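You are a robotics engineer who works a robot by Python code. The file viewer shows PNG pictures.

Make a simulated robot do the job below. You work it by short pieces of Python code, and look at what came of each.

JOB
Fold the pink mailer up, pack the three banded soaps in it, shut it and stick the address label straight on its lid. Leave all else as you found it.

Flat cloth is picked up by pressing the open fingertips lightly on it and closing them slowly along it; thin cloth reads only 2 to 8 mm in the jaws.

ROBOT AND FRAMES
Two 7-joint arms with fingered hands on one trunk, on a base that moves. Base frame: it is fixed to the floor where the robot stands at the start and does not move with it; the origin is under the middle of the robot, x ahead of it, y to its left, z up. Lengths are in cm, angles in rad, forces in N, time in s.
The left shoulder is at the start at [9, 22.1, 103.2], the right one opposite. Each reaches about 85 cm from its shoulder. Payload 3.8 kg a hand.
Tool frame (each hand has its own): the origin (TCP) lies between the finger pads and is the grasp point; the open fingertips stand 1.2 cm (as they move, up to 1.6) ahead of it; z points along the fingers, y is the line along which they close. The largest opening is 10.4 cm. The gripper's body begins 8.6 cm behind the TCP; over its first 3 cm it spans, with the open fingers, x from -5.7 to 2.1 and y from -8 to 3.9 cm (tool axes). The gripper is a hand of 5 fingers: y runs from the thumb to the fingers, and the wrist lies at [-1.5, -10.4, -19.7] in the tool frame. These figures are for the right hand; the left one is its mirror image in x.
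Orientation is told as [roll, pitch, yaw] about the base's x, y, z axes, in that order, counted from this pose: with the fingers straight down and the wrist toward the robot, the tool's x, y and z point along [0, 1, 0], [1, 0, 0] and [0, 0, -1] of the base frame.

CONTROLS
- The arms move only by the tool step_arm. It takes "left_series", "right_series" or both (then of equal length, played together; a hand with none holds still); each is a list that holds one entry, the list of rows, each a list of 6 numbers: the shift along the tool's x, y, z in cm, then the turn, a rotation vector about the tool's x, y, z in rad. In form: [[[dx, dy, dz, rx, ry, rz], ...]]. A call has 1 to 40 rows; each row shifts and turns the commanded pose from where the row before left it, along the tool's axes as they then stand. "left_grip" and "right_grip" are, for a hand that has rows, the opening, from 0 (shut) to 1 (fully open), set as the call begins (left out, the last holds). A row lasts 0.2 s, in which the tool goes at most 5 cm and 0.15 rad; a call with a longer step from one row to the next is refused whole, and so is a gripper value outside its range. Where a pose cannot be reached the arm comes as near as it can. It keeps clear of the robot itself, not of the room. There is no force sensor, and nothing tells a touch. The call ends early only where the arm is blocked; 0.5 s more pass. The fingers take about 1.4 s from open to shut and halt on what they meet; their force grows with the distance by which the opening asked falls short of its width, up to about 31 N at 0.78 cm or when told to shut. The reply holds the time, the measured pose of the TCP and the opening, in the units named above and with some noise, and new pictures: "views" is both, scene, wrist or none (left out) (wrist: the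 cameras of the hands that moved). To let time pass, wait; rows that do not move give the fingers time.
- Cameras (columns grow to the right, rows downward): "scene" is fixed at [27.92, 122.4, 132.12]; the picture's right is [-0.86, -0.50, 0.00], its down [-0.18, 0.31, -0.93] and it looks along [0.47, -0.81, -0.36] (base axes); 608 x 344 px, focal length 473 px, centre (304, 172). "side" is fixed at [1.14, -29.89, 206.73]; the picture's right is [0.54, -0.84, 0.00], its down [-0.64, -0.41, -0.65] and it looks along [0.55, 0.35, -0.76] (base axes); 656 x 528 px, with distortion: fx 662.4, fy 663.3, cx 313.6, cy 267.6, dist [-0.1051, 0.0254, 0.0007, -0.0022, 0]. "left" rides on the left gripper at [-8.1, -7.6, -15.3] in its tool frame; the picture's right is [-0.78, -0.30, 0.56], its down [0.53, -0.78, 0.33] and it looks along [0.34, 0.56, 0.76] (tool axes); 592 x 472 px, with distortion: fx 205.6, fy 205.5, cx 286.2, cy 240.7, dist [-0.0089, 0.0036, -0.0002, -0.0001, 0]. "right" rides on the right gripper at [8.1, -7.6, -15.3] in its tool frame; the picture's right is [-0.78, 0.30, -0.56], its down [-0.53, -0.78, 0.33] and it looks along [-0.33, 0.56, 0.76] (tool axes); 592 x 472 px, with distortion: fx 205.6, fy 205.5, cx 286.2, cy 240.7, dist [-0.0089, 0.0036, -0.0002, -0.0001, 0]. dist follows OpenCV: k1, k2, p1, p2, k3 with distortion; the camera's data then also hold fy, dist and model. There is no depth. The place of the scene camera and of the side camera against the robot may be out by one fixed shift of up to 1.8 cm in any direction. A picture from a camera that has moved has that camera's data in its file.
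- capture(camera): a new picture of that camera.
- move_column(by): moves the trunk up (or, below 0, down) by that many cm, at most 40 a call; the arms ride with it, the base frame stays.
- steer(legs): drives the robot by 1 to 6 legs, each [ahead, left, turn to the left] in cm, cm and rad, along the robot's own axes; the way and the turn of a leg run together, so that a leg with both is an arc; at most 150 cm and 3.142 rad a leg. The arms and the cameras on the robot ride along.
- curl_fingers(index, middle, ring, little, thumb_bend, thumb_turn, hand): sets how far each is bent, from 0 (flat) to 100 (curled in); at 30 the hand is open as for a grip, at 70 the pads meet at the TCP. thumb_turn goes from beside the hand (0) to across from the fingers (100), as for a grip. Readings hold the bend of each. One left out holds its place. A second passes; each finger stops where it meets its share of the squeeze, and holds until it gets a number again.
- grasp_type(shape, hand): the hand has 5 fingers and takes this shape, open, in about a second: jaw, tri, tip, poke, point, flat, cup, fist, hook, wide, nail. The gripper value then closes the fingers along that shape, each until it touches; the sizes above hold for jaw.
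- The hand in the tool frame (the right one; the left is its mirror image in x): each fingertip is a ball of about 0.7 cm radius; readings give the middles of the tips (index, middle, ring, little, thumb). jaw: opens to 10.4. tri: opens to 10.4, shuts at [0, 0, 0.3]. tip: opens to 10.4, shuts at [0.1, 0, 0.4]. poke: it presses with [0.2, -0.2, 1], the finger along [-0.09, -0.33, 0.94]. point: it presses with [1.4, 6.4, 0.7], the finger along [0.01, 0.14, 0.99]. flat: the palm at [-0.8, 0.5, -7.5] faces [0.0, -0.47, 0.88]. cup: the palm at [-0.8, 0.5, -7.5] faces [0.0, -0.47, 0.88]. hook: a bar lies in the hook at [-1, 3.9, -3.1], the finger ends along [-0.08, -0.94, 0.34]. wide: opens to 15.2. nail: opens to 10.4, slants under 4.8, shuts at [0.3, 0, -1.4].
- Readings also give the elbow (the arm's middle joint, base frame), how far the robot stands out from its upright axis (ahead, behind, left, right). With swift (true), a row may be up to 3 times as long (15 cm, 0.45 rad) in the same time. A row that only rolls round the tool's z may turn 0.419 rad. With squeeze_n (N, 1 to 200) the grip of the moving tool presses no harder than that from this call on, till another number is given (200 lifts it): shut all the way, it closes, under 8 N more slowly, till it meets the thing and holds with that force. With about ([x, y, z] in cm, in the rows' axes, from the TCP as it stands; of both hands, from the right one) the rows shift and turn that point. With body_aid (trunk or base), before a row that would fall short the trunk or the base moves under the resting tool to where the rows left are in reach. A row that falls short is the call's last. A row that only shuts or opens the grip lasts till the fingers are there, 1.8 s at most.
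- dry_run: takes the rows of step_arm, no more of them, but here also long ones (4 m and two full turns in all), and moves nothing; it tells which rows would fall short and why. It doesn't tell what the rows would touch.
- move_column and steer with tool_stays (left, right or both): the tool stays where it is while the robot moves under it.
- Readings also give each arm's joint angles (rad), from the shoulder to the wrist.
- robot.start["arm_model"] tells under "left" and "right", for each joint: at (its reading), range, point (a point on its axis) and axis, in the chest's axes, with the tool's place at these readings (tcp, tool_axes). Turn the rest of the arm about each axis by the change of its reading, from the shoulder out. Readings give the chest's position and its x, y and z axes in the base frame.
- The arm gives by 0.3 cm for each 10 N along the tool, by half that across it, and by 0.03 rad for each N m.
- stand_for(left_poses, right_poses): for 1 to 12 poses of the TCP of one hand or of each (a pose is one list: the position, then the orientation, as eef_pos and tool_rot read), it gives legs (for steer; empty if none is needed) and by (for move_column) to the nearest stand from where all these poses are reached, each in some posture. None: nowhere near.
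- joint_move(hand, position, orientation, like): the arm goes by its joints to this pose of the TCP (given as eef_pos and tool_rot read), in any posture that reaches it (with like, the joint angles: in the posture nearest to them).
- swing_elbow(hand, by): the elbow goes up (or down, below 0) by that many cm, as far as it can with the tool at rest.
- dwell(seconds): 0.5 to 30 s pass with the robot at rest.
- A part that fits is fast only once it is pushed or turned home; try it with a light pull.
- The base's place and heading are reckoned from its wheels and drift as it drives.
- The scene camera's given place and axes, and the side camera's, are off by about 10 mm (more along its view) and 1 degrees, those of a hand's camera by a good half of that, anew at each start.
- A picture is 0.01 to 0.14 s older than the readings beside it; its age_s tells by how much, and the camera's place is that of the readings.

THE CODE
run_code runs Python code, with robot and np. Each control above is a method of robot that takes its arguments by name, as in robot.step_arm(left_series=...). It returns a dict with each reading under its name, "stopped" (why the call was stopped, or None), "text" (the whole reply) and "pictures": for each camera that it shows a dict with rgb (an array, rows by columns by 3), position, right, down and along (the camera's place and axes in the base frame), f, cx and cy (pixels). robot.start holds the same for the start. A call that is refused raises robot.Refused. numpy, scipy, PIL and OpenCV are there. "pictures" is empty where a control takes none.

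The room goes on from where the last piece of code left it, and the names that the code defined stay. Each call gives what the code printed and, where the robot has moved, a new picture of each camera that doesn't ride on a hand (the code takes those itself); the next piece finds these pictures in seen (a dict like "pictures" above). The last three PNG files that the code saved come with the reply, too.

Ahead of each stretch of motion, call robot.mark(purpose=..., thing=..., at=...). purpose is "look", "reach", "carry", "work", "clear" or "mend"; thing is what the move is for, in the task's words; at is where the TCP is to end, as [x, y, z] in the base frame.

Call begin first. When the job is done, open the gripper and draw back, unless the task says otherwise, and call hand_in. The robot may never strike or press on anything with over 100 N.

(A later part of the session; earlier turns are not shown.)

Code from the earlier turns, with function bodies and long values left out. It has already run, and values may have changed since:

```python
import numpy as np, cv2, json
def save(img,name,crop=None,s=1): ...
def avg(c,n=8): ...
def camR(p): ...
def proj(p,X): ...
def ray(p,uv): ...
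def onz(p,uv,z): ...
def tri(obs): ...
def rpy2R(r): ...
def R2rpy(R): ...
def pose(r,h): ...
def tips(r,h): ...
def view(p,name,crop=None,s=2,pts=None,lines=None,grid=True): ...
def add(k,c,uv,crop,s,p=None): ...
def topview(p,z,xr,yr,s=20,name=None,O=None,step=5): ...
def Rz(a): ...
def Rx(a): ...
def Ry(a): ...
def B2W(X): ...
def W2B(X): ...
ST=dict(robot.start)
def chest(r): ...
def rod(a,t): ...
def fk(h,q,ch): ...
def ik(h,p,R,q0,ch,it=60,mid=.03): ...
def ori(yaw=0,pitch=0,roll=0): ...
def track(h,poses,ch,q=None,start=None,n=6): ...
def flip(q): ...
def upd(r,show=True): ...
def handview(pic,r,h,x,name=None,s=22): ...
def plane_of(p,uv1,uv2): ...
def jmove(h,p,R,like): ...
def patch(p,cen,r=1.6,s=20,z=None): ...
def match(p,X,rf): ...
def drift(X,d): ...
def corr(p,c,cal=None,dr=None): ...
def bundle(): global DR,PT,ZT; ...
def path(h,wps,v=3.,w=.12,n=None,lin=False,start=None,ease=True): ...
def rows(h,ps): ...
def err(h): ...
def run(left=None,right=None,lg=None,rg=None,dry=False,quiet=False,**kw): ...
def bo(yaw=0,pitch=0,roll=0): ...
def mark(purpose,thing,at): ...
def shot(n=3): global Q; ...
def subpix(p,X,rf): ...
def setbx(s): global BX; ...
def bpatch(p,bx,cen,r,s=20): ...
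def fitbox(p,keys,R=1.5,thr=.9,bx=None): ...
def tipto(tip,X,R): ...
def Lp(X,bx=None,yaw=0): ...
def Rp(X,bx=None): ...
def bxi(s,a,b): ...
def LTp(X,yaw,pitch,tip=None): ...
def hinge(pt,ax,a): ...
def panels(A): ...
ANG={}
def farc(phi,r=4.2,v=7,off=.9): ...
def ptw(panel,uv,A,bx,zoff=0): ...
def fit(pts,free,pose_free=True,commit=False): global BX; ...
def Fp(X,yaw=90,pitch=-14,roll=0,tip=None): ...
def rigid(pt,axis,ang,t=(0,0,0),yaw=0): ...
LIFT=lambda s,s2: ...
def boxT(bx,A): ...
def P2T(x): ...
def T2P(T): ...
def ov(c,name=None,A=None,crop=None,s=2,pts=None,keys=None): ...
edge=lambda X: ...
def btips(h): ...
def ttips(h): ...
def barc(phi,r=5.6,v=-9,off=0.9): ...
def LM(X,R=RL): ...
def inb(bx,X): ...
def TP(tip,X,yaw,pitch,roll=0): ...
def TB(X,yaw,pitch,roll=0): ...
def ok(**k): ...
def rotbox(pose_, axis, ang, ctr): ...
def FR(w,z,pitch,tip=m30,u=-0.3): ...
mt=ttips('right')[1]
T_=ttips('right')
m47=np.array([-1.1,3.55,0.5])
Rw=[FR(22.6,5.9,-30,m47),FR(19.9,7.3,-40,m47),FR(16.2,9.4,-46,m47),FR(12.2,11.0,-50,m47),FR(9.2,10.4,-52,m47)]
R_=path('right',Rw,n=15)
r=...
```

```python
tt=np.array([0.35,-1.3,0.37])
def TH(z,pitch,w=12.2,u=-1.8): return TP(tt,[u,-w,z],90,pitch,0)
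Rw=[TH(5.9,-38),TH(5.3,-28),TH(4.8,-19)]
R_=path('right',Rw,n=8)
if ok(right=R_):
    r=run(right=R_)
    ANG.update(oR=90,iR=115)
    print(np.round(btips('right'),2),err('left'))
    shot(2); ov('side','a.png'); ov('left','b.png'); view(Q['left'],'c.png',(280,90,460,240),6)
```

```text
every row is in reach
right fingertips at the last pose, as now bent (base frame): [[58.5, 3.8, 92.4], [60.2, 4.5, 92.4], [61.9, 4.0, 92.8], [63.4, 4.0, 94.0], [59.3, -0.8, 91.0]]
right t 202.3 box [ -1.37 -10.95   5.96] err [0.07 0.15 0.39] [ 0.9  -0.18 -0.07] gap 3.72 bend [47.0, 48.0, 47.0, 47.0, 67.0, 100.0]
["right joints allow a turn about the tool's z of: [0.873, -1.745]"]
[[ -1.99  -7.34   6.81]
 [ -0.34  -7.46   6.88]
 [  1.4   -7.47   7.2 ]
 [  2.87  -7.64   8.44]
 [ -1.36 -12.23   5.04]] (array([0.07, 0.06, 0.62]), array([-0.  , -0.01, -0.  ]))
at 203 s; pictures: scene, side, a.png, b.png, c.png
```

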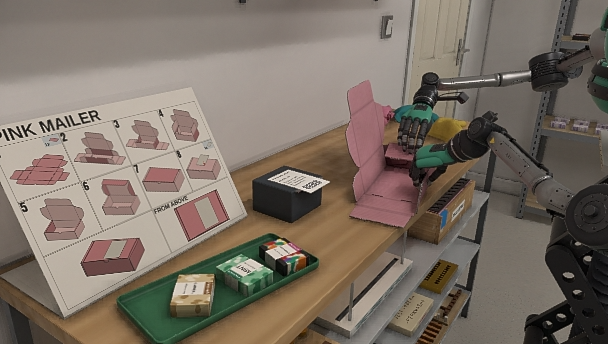

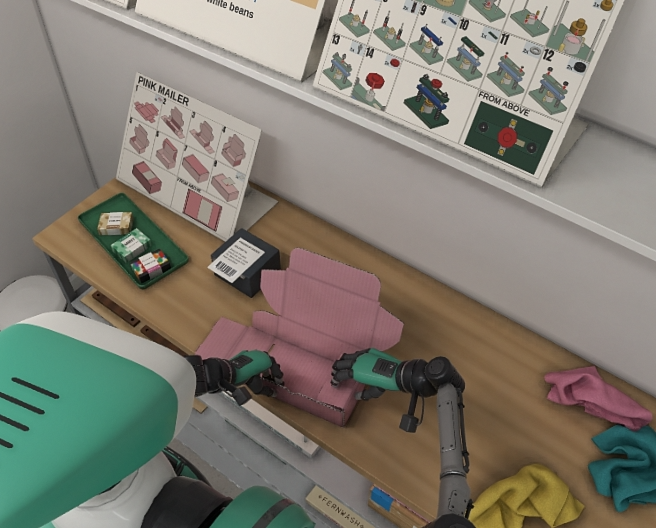

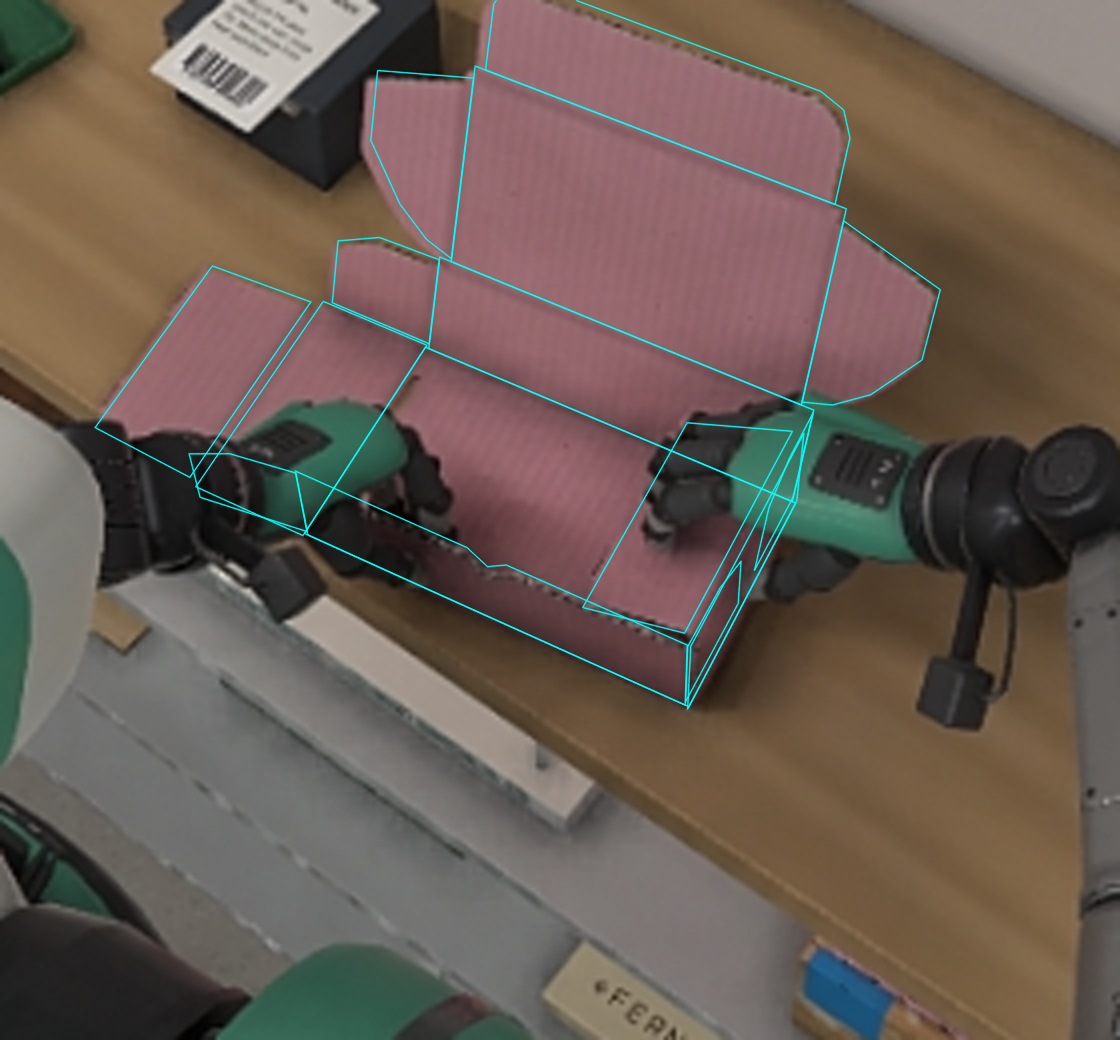

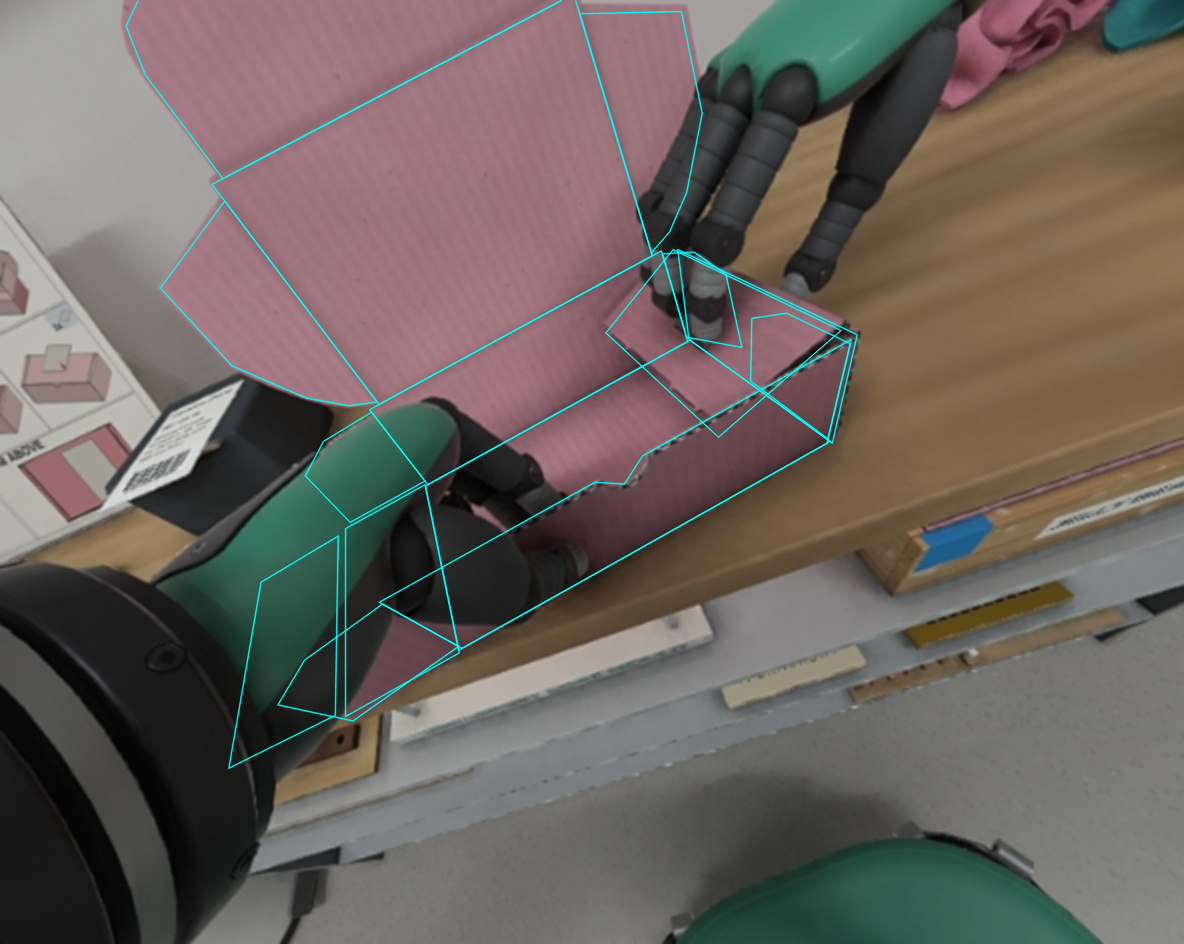

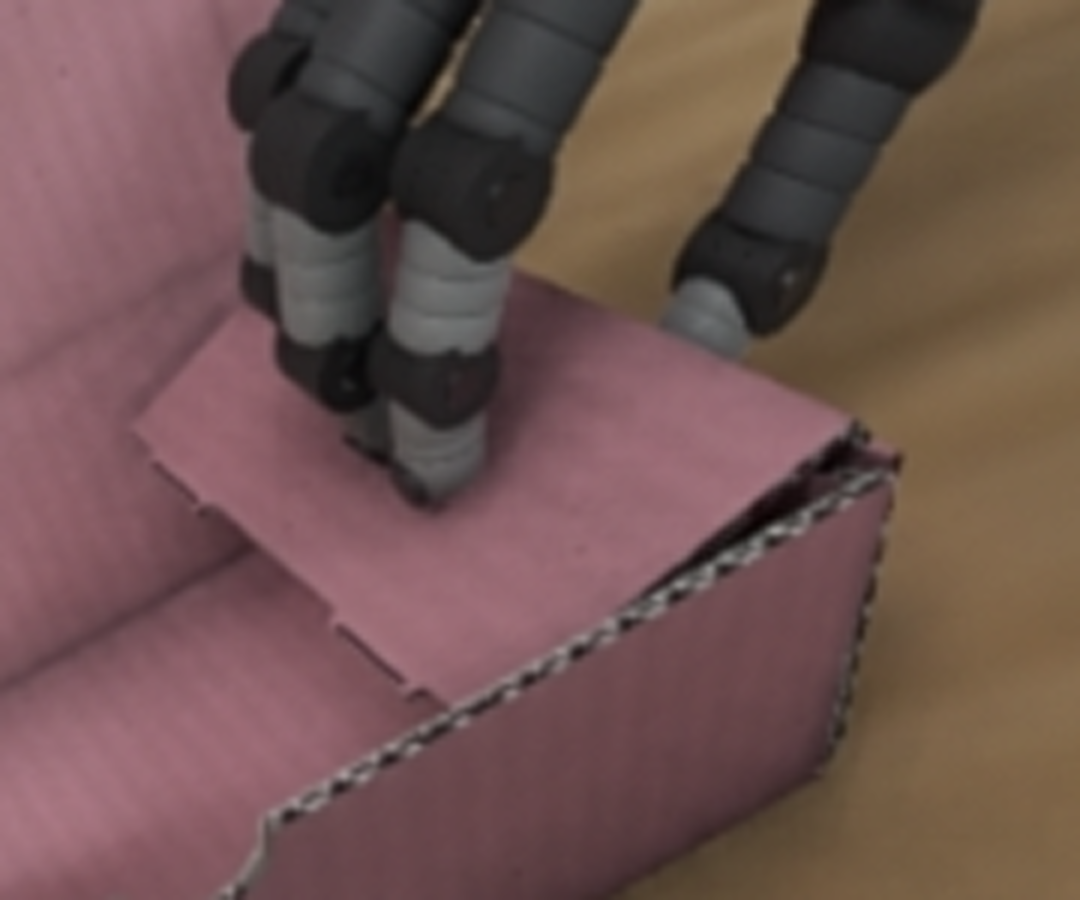

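```python
Rw=[TH(4.2,-7),TH(3.9,3)]
R_=path('right',Rw,n=6)
if ok(right=R_):
    r=run(right=R_)
    ANG.update(oR=90,iR=140)
    print(np.round(btips('right'),2),err('left'))
    shot(2); ov('side','a.png'); ov('left','b.png'); view(Q['left'],'c.png',(280,90,460,240),6)
```

```text
every row is in reach
right fingertips at the last pose, as now bent (base frame): [[58.5, 4.0, 89.6], [60.2, 4.2, 89.6], [61.9, 4.4, 90.0], [63.3, 4.9, 91.2], [59.5, -0.8, 90.1]]
right t 204.4 box [ -1.35 -10.24   6.16] err [0.04 0.65 1.96] [ 3.09 -0.73  0.23] gap 4.03 bend [47.0, 51.0, 47.0, 47.0, 65.0, 100.0]
["right joints allow a turn about the tool's z of: [3.665, -2.094]"]
[[ -1.97  -6.56   5.73]
 [ -0.36  -6.69   6.18]
 [  1.41  -6.54   6.18]
 [  2.86  -6.27   7.43]
 [ -1.31 -11.99   5.72]] (array([0.04, 0.07, 0.62]), array([-0.  , -0.01, -0.  ]))
at 204 s; pictures: scene, side, a.png, b.png, c.png
```

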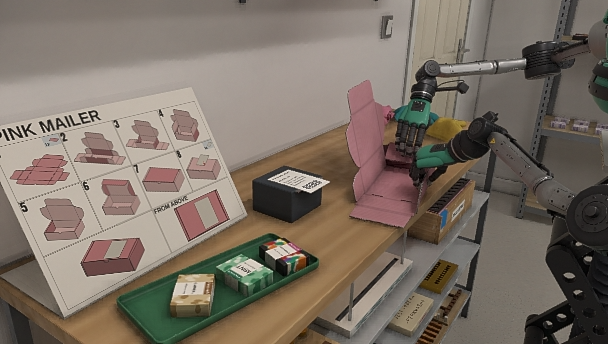

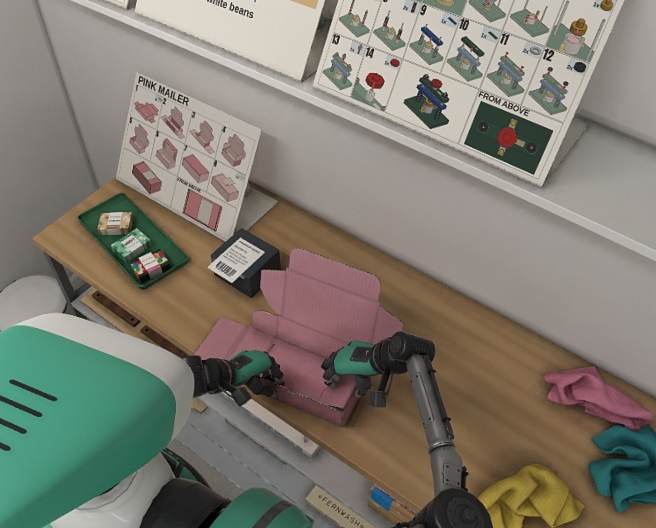

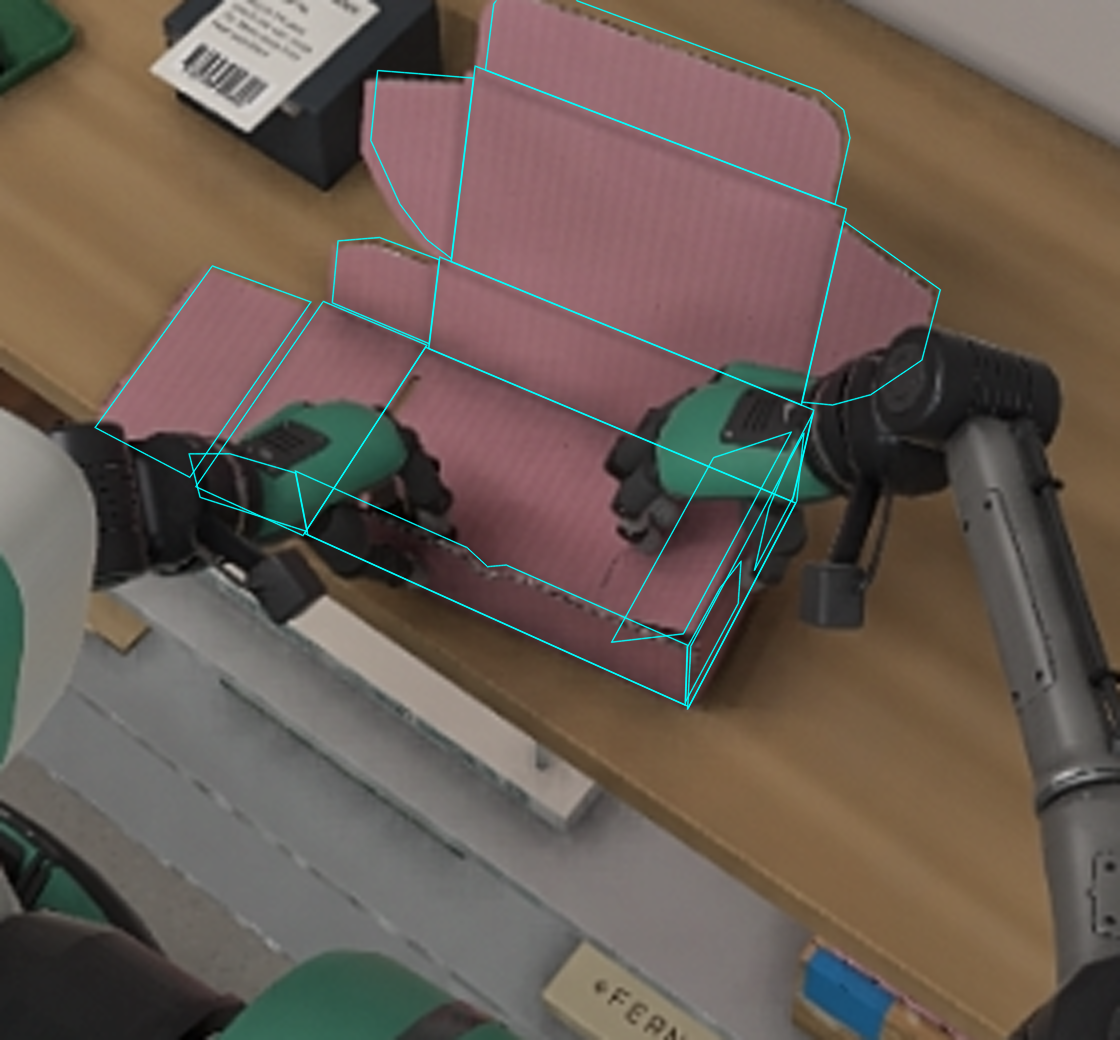

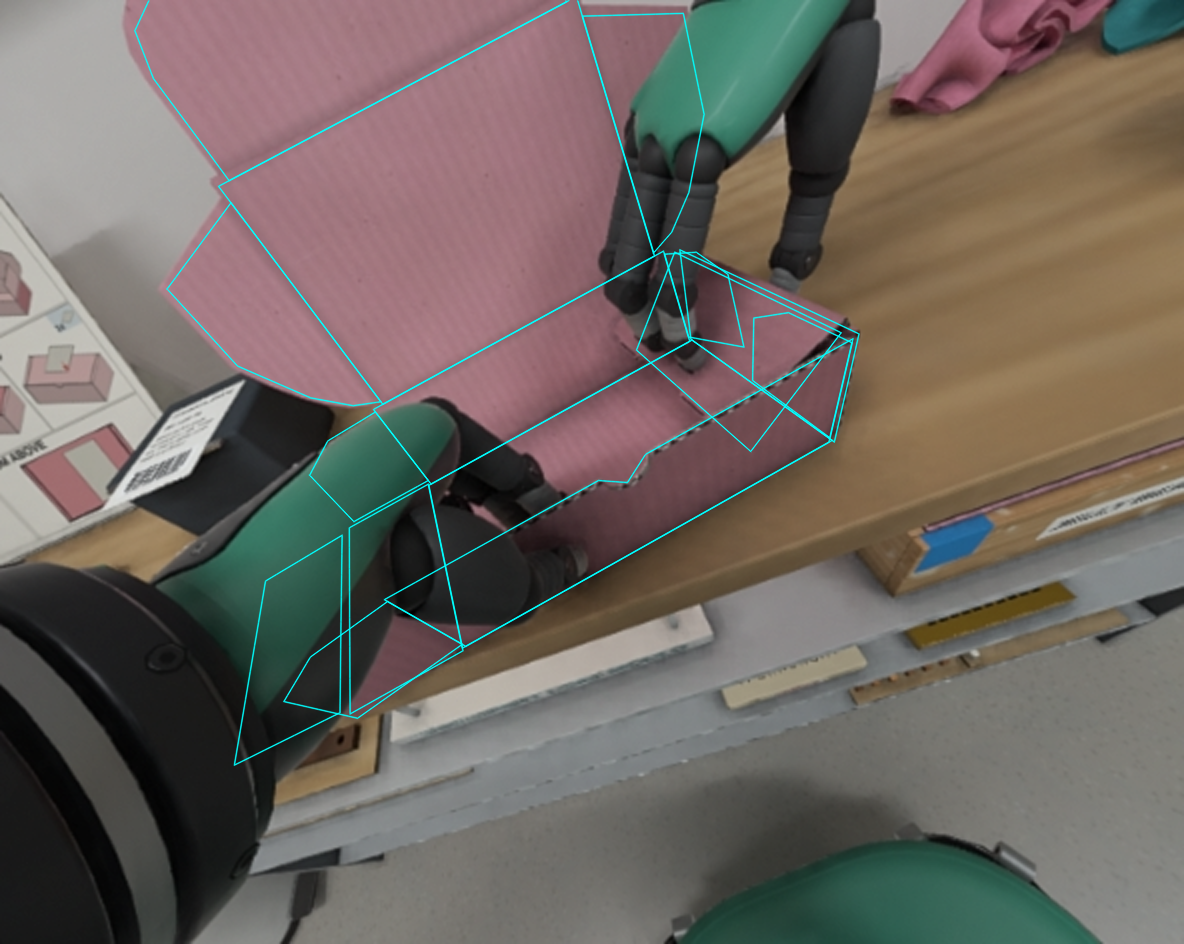

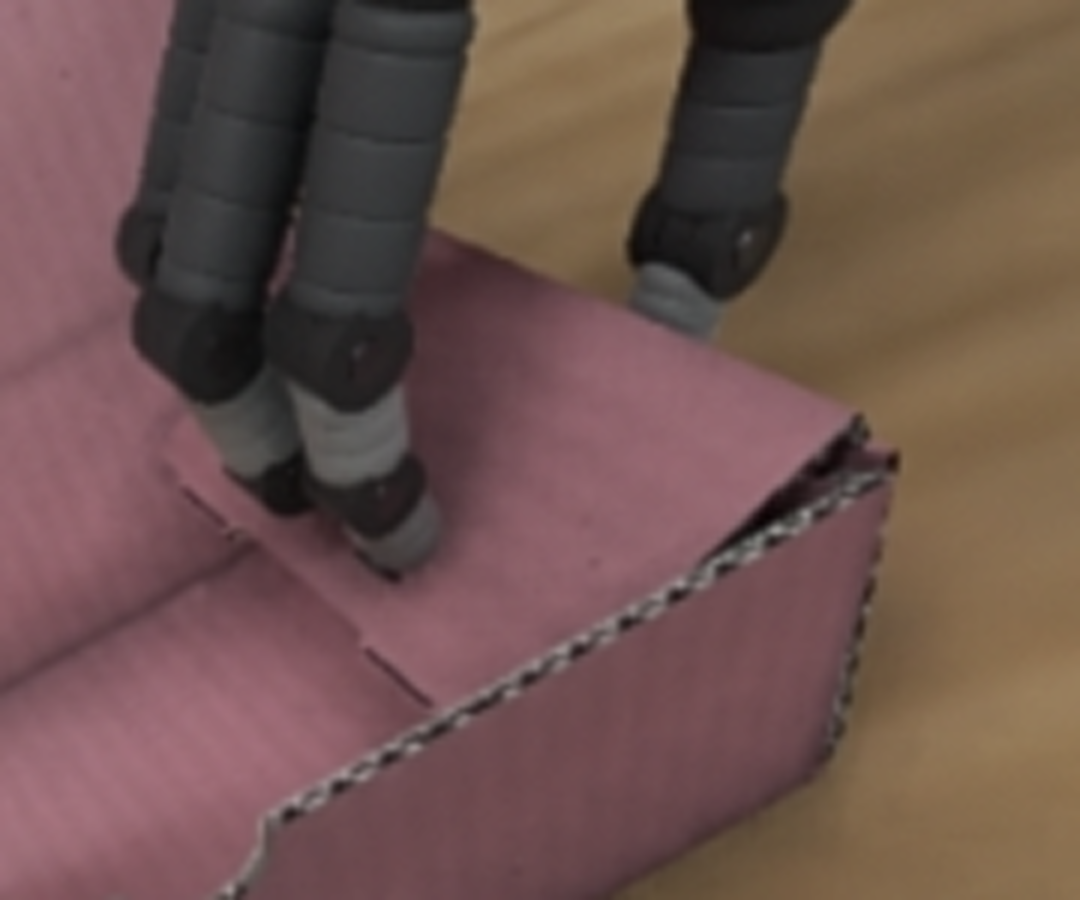

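```python
R_=path('right',[TH(5.0,-22)],n=5)
mark('mend','pink mailer: ease the right inner wall off the back ear',R_[-1][0])
r=run(right=R_)
print(np.round(btips('right'),2),err('left'))
ANG.update(iR=105)
shot(2); ov('side','a.png'); ov('left','b.png'); view(Q['left'],'c.png',(280,90,460,240),6)
```

```text
right t 205.9 box [ -1.35 -10.98   6.13] err [0.08 0.16 0.3 ] [ 0.14 -0.2  -0.23] gap 3.6 bend [47.0, 48.0, 47.0, 47.0, 67.0, 100.0]
["right joints allow a turn about the tool's z of: [0.873, -1.745]"]
[[ -1.84  -7.42   7.25]
 [ -0.28  -7.53   7.05]
 [  1.43  -7.56   7.5 ]
 [  2.9   -7.79   8.74]
 [ -1.12 -12.22   5.33]] (array([0.08, 0.08, 0.62]), array([-0.  , -0.01, -0.  ]))
at 206 s; pictures: scene, side, a.png, b.png, c.png
```

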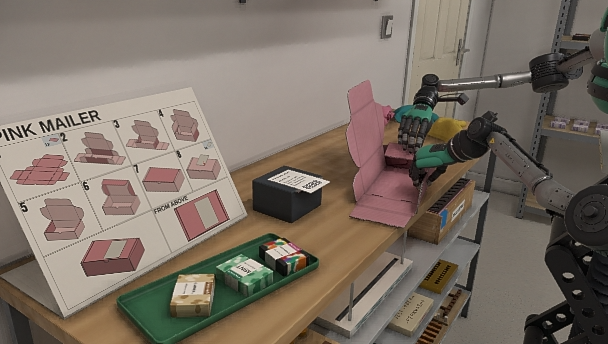

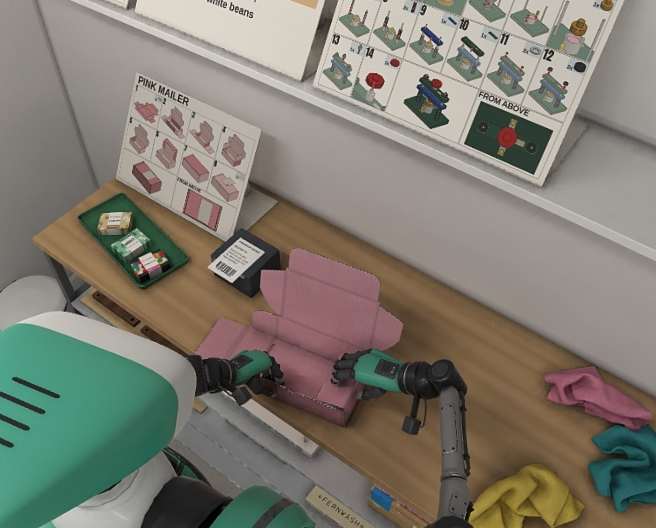

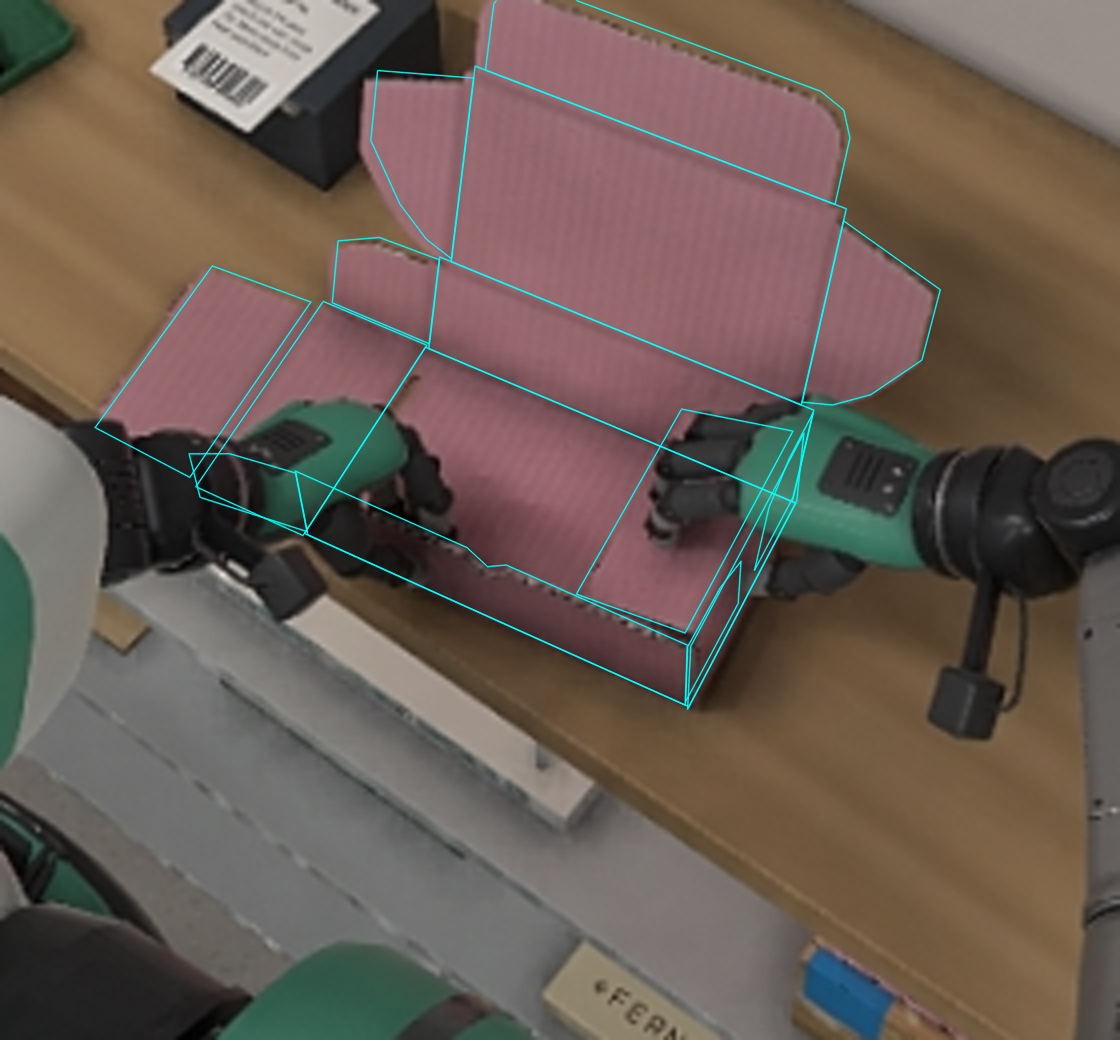

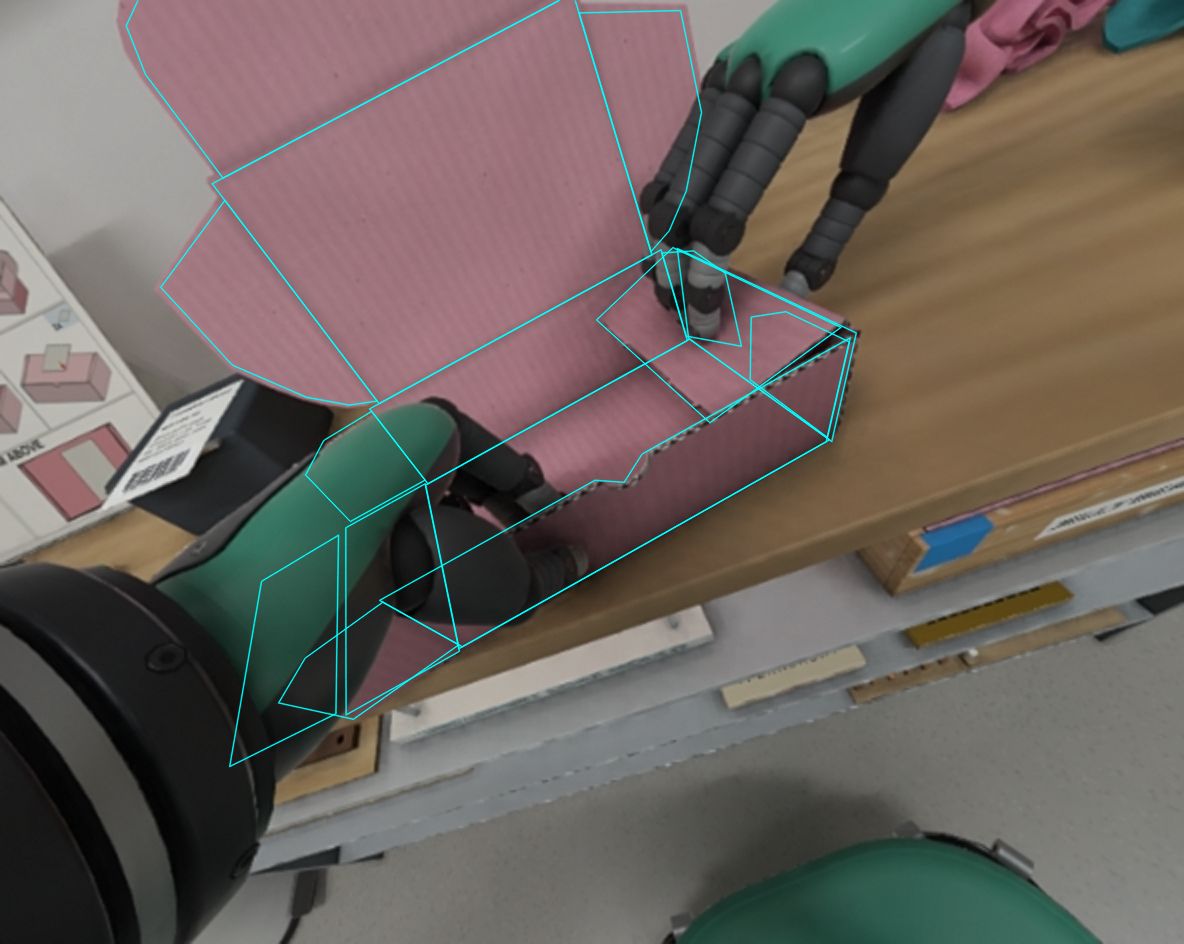

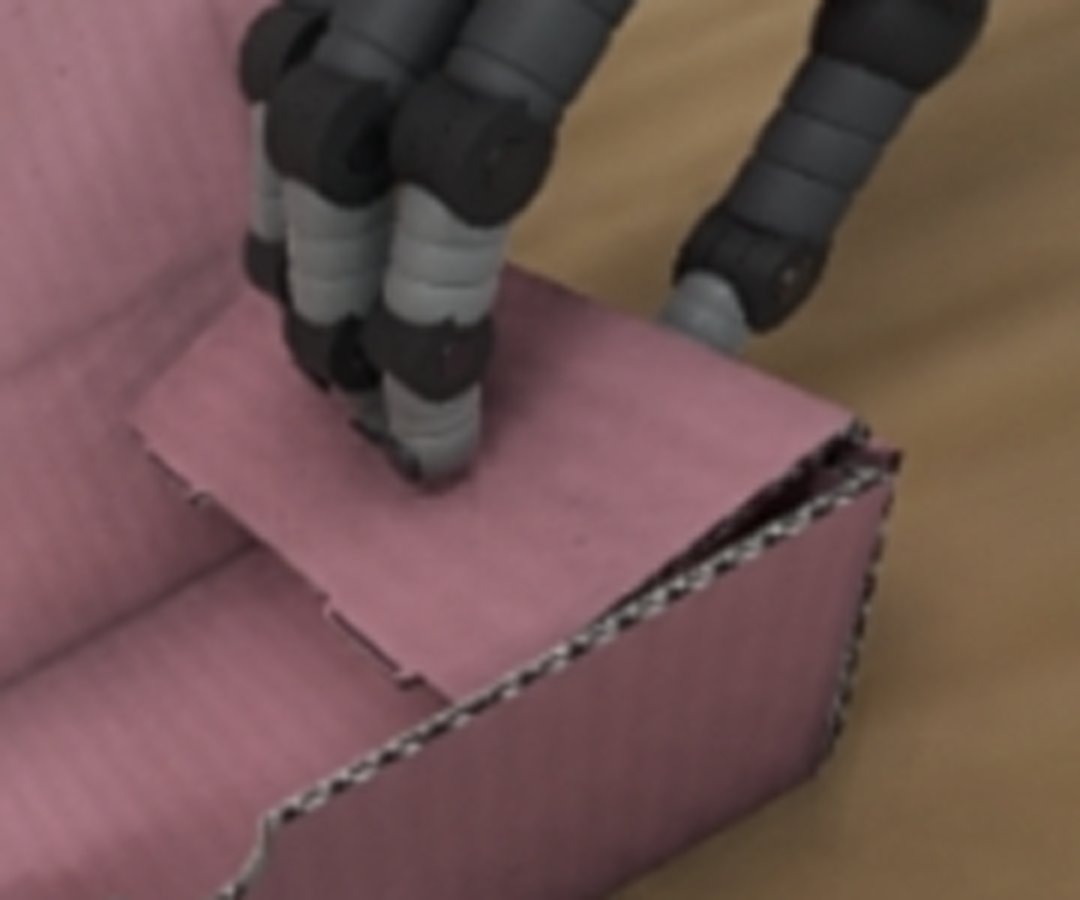

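```python
mark('reach','pink mailer: front and back walls at the left end',B2W([0,14.3,2.8]))
r=robot.grasp_type(shape='wide',hand='left'); upd(r)
print(ST['left_bend']); print(np.round(ttips('left'),2)); print(np.round(btips('left'),2),err('left'),err('right'))
wiL=np.array([-0.67,8.2,-1.49]); wtL=np.array([-0.14,-8.43,-1.45])
Lw=[TP(wiL,[2.5,7,8.6],-4,-3,-14),TP(wiL,[6.5,15.6,8.2],0,6,-9),TP(wiL,[10.2,16.3,6.4],2,12,-8),TP(wiL,[10.3,14.3,4.3],2,14,-8)]
L=path('left',Lw,n=13)
for p,R in L: print(np.round(W2B(p+R@wiL),1),np.round(W2B(p+R@wtL),1))
R_=path('right',[TH(5.3,-27)],n=4); R_+=[R_[-1]]*9
print(ok(left=L,right=R_))
ANG.update(f=80)
shot(1); ov('side','a.png'); ov('left','b.png')
```

```text
[18.0, 17.0, 16.0, 10.0, 0.0, 100.0]
[[-0.55  7.75 -1.1 ]
 [ 1.06  8.   -1.23]
 [ 2.85  7.85 -1.44]
 [ 4.63  7.1  -3.13]
 [ 0.   -7.69 -0.95]]
[[  0.05   2.81   5.06]
 [  0.57   4.33   4.73]
 [  0.71   6.09   4.36]
 [  0.14   8.41   5.31]
 [-14.98   5.41   2.63]] (array([-0.1 ,  0.08, -0.11]), array([ 0.,  0., -0.])) (array([0.03, 0.01, 0.19]), array([ 0., -0., -0.]))
[0.8 3.3 6.3] [-15.5   5.9   4. ]
[1.4 4.6 7.5] [-15.    6.8   5.7]
[2.  6.  8.4] [-14.4   7.9   7. ]
[2.7 7.5 8.6] [-13.8   9.1   7.7]
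[3.4 9.3 8.7] [-13.2  10.7   8.3]
[ 4.1 11.4  8.6] [-12.5  12.5   8.8]
[ 4.9 13.3  8.5] [-11.7  14.3   9.2]
[ 5.7 14.9  8.4] [-10.8  15.6   9.6]
[ 6.7 15.7  8.1] [-9.8 16.2  9.9]
[ 8.8 16.1  7.4] [-7.7 16.3  9.9]
[10.2 16.3  6.4] [-6.1 16.2  9.7]
[10.4 15.2  5.1] [-5.9 15.2  8.8]
[10.3 14.3  4.3] [-5.9 14.3  8.2]
every row is in reach
left fingertips at the last pose, as now bent (base frame): [[68.3, 26.6, 89.9], [68.3, 28.3, 89.7], [67.9, 30.0, 89.8], [67.3, 32.0, 91.3], [53.0, 25.1, 93.5]]
right fingertips at the last pose, as now bent (base frame): [[58.6, 3.5, 93.6], [60.3, 3.6, 93.5], [62.0, 3.6, 93.9], [63.5, 3.5, 95.1], [59.5, -0.8, 91.7]]
True
at 207 s; pictures: scene, side, a.png, b.png
```

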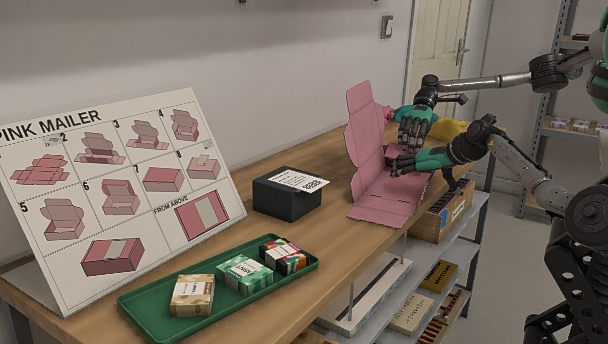

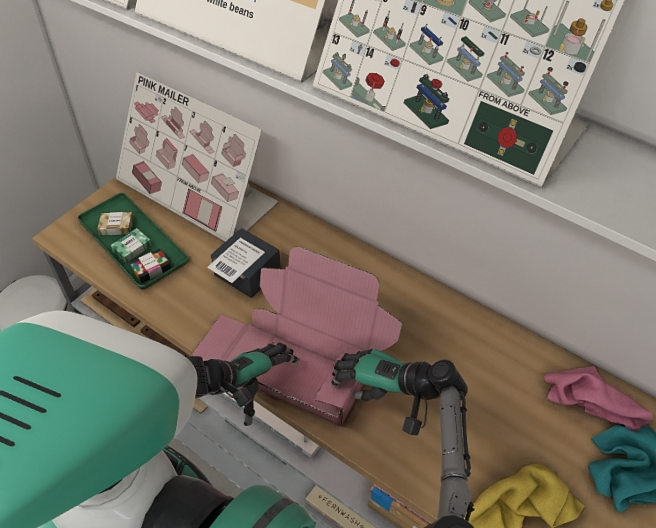

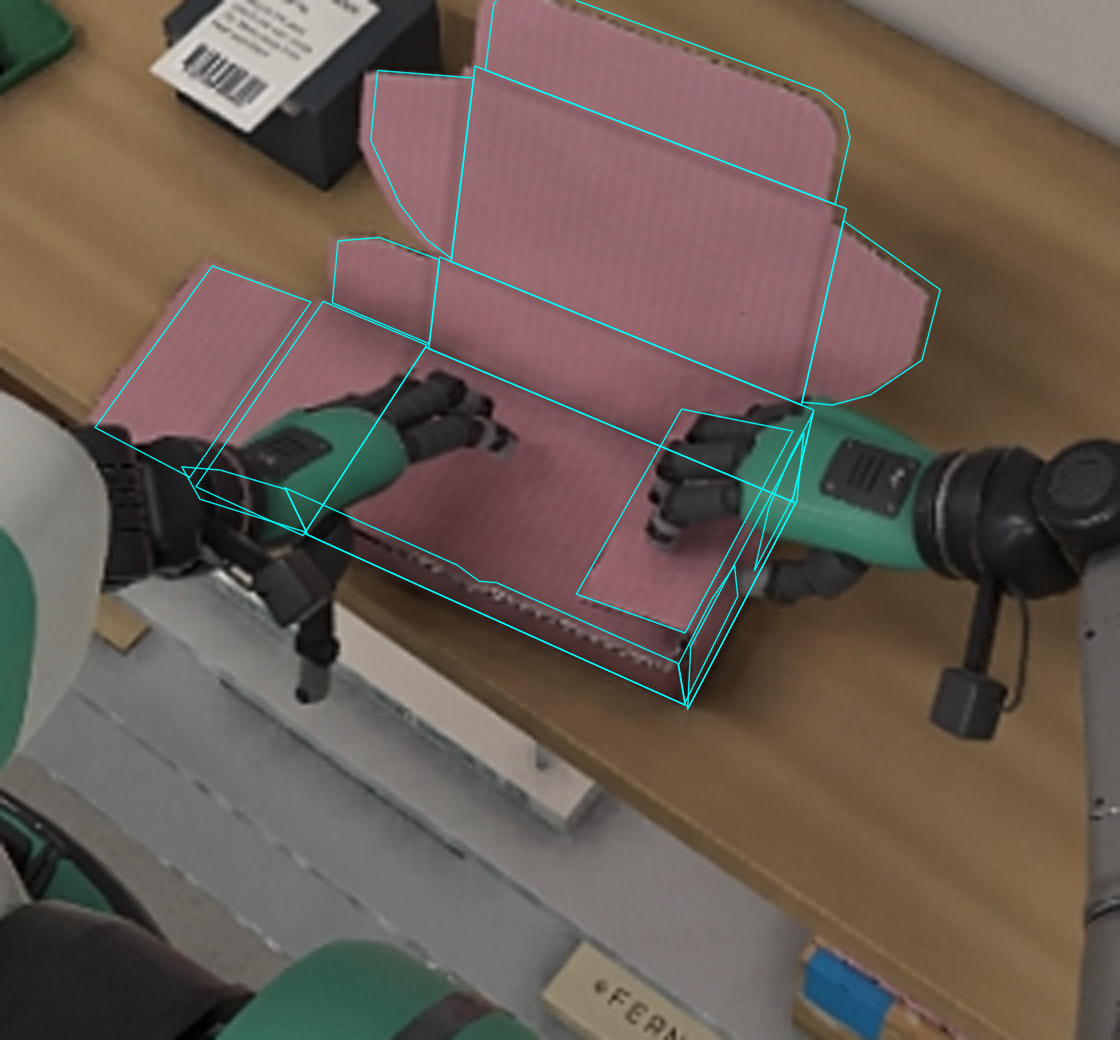

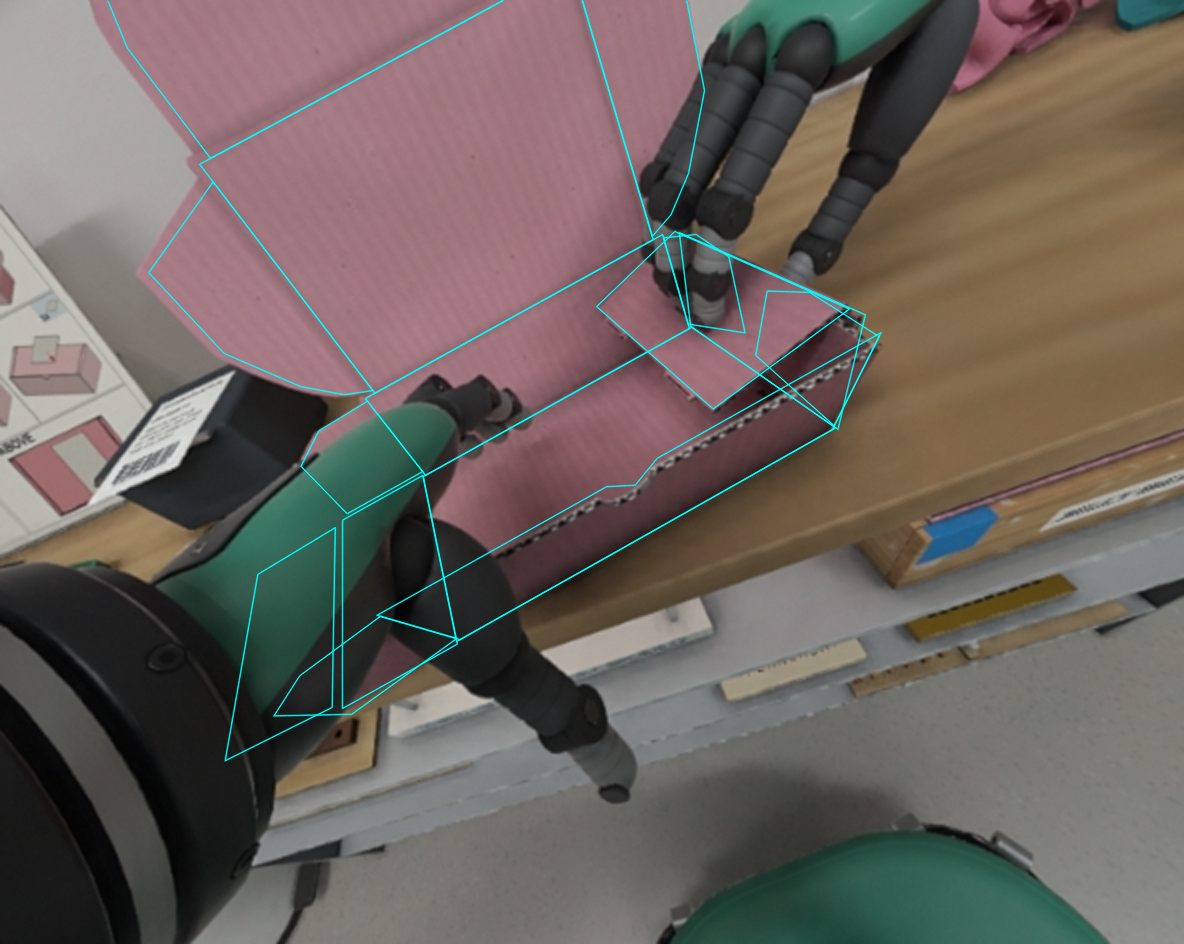

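```python
R_=path('right',[TH(5.3,-27,w=12.35)],n=4); R_+=[R_[-1]]*9
r=run(left=L,right=R_)
print(np.round(btips('left'),2))
ANG.update(f=75,iR=98)
shot(1); ov('side','a.png'); ov('left','b.png'); ov('right','c.png')
```

```text
left t 210.2 box [ 1.91 14.62  4.83] err [-0.06  0.15  0.07] [-0.14  0.02  0.28] gap 15.19 bend [15.0, 16.0, 12.0, 0.0, 0.0, 100.0]
right t 210.2 box [ -1.31 -11.08   6.39] err [0.11 0.29 0.17] [0.3  0.34 0.01] gap 3.43 bend [47.0, 48.0, 47.0, 47.0, 67.0, 100.0]
["left joints allow a turn about the tool's z of: [2.443, -2.269]", "right joints allow a turn about the tool's z of: [0.873, -1.745]"]
[[10.26 14.55  4.23]
 [10.16 16.27  3.9 ]
 [10.22 18.01  3.97]
 [10.08 20.12  5.98]
 [-5.75 14.56  8.33]]
at 210 s; pictures: scene, side, a.png, b.png, c.png
```

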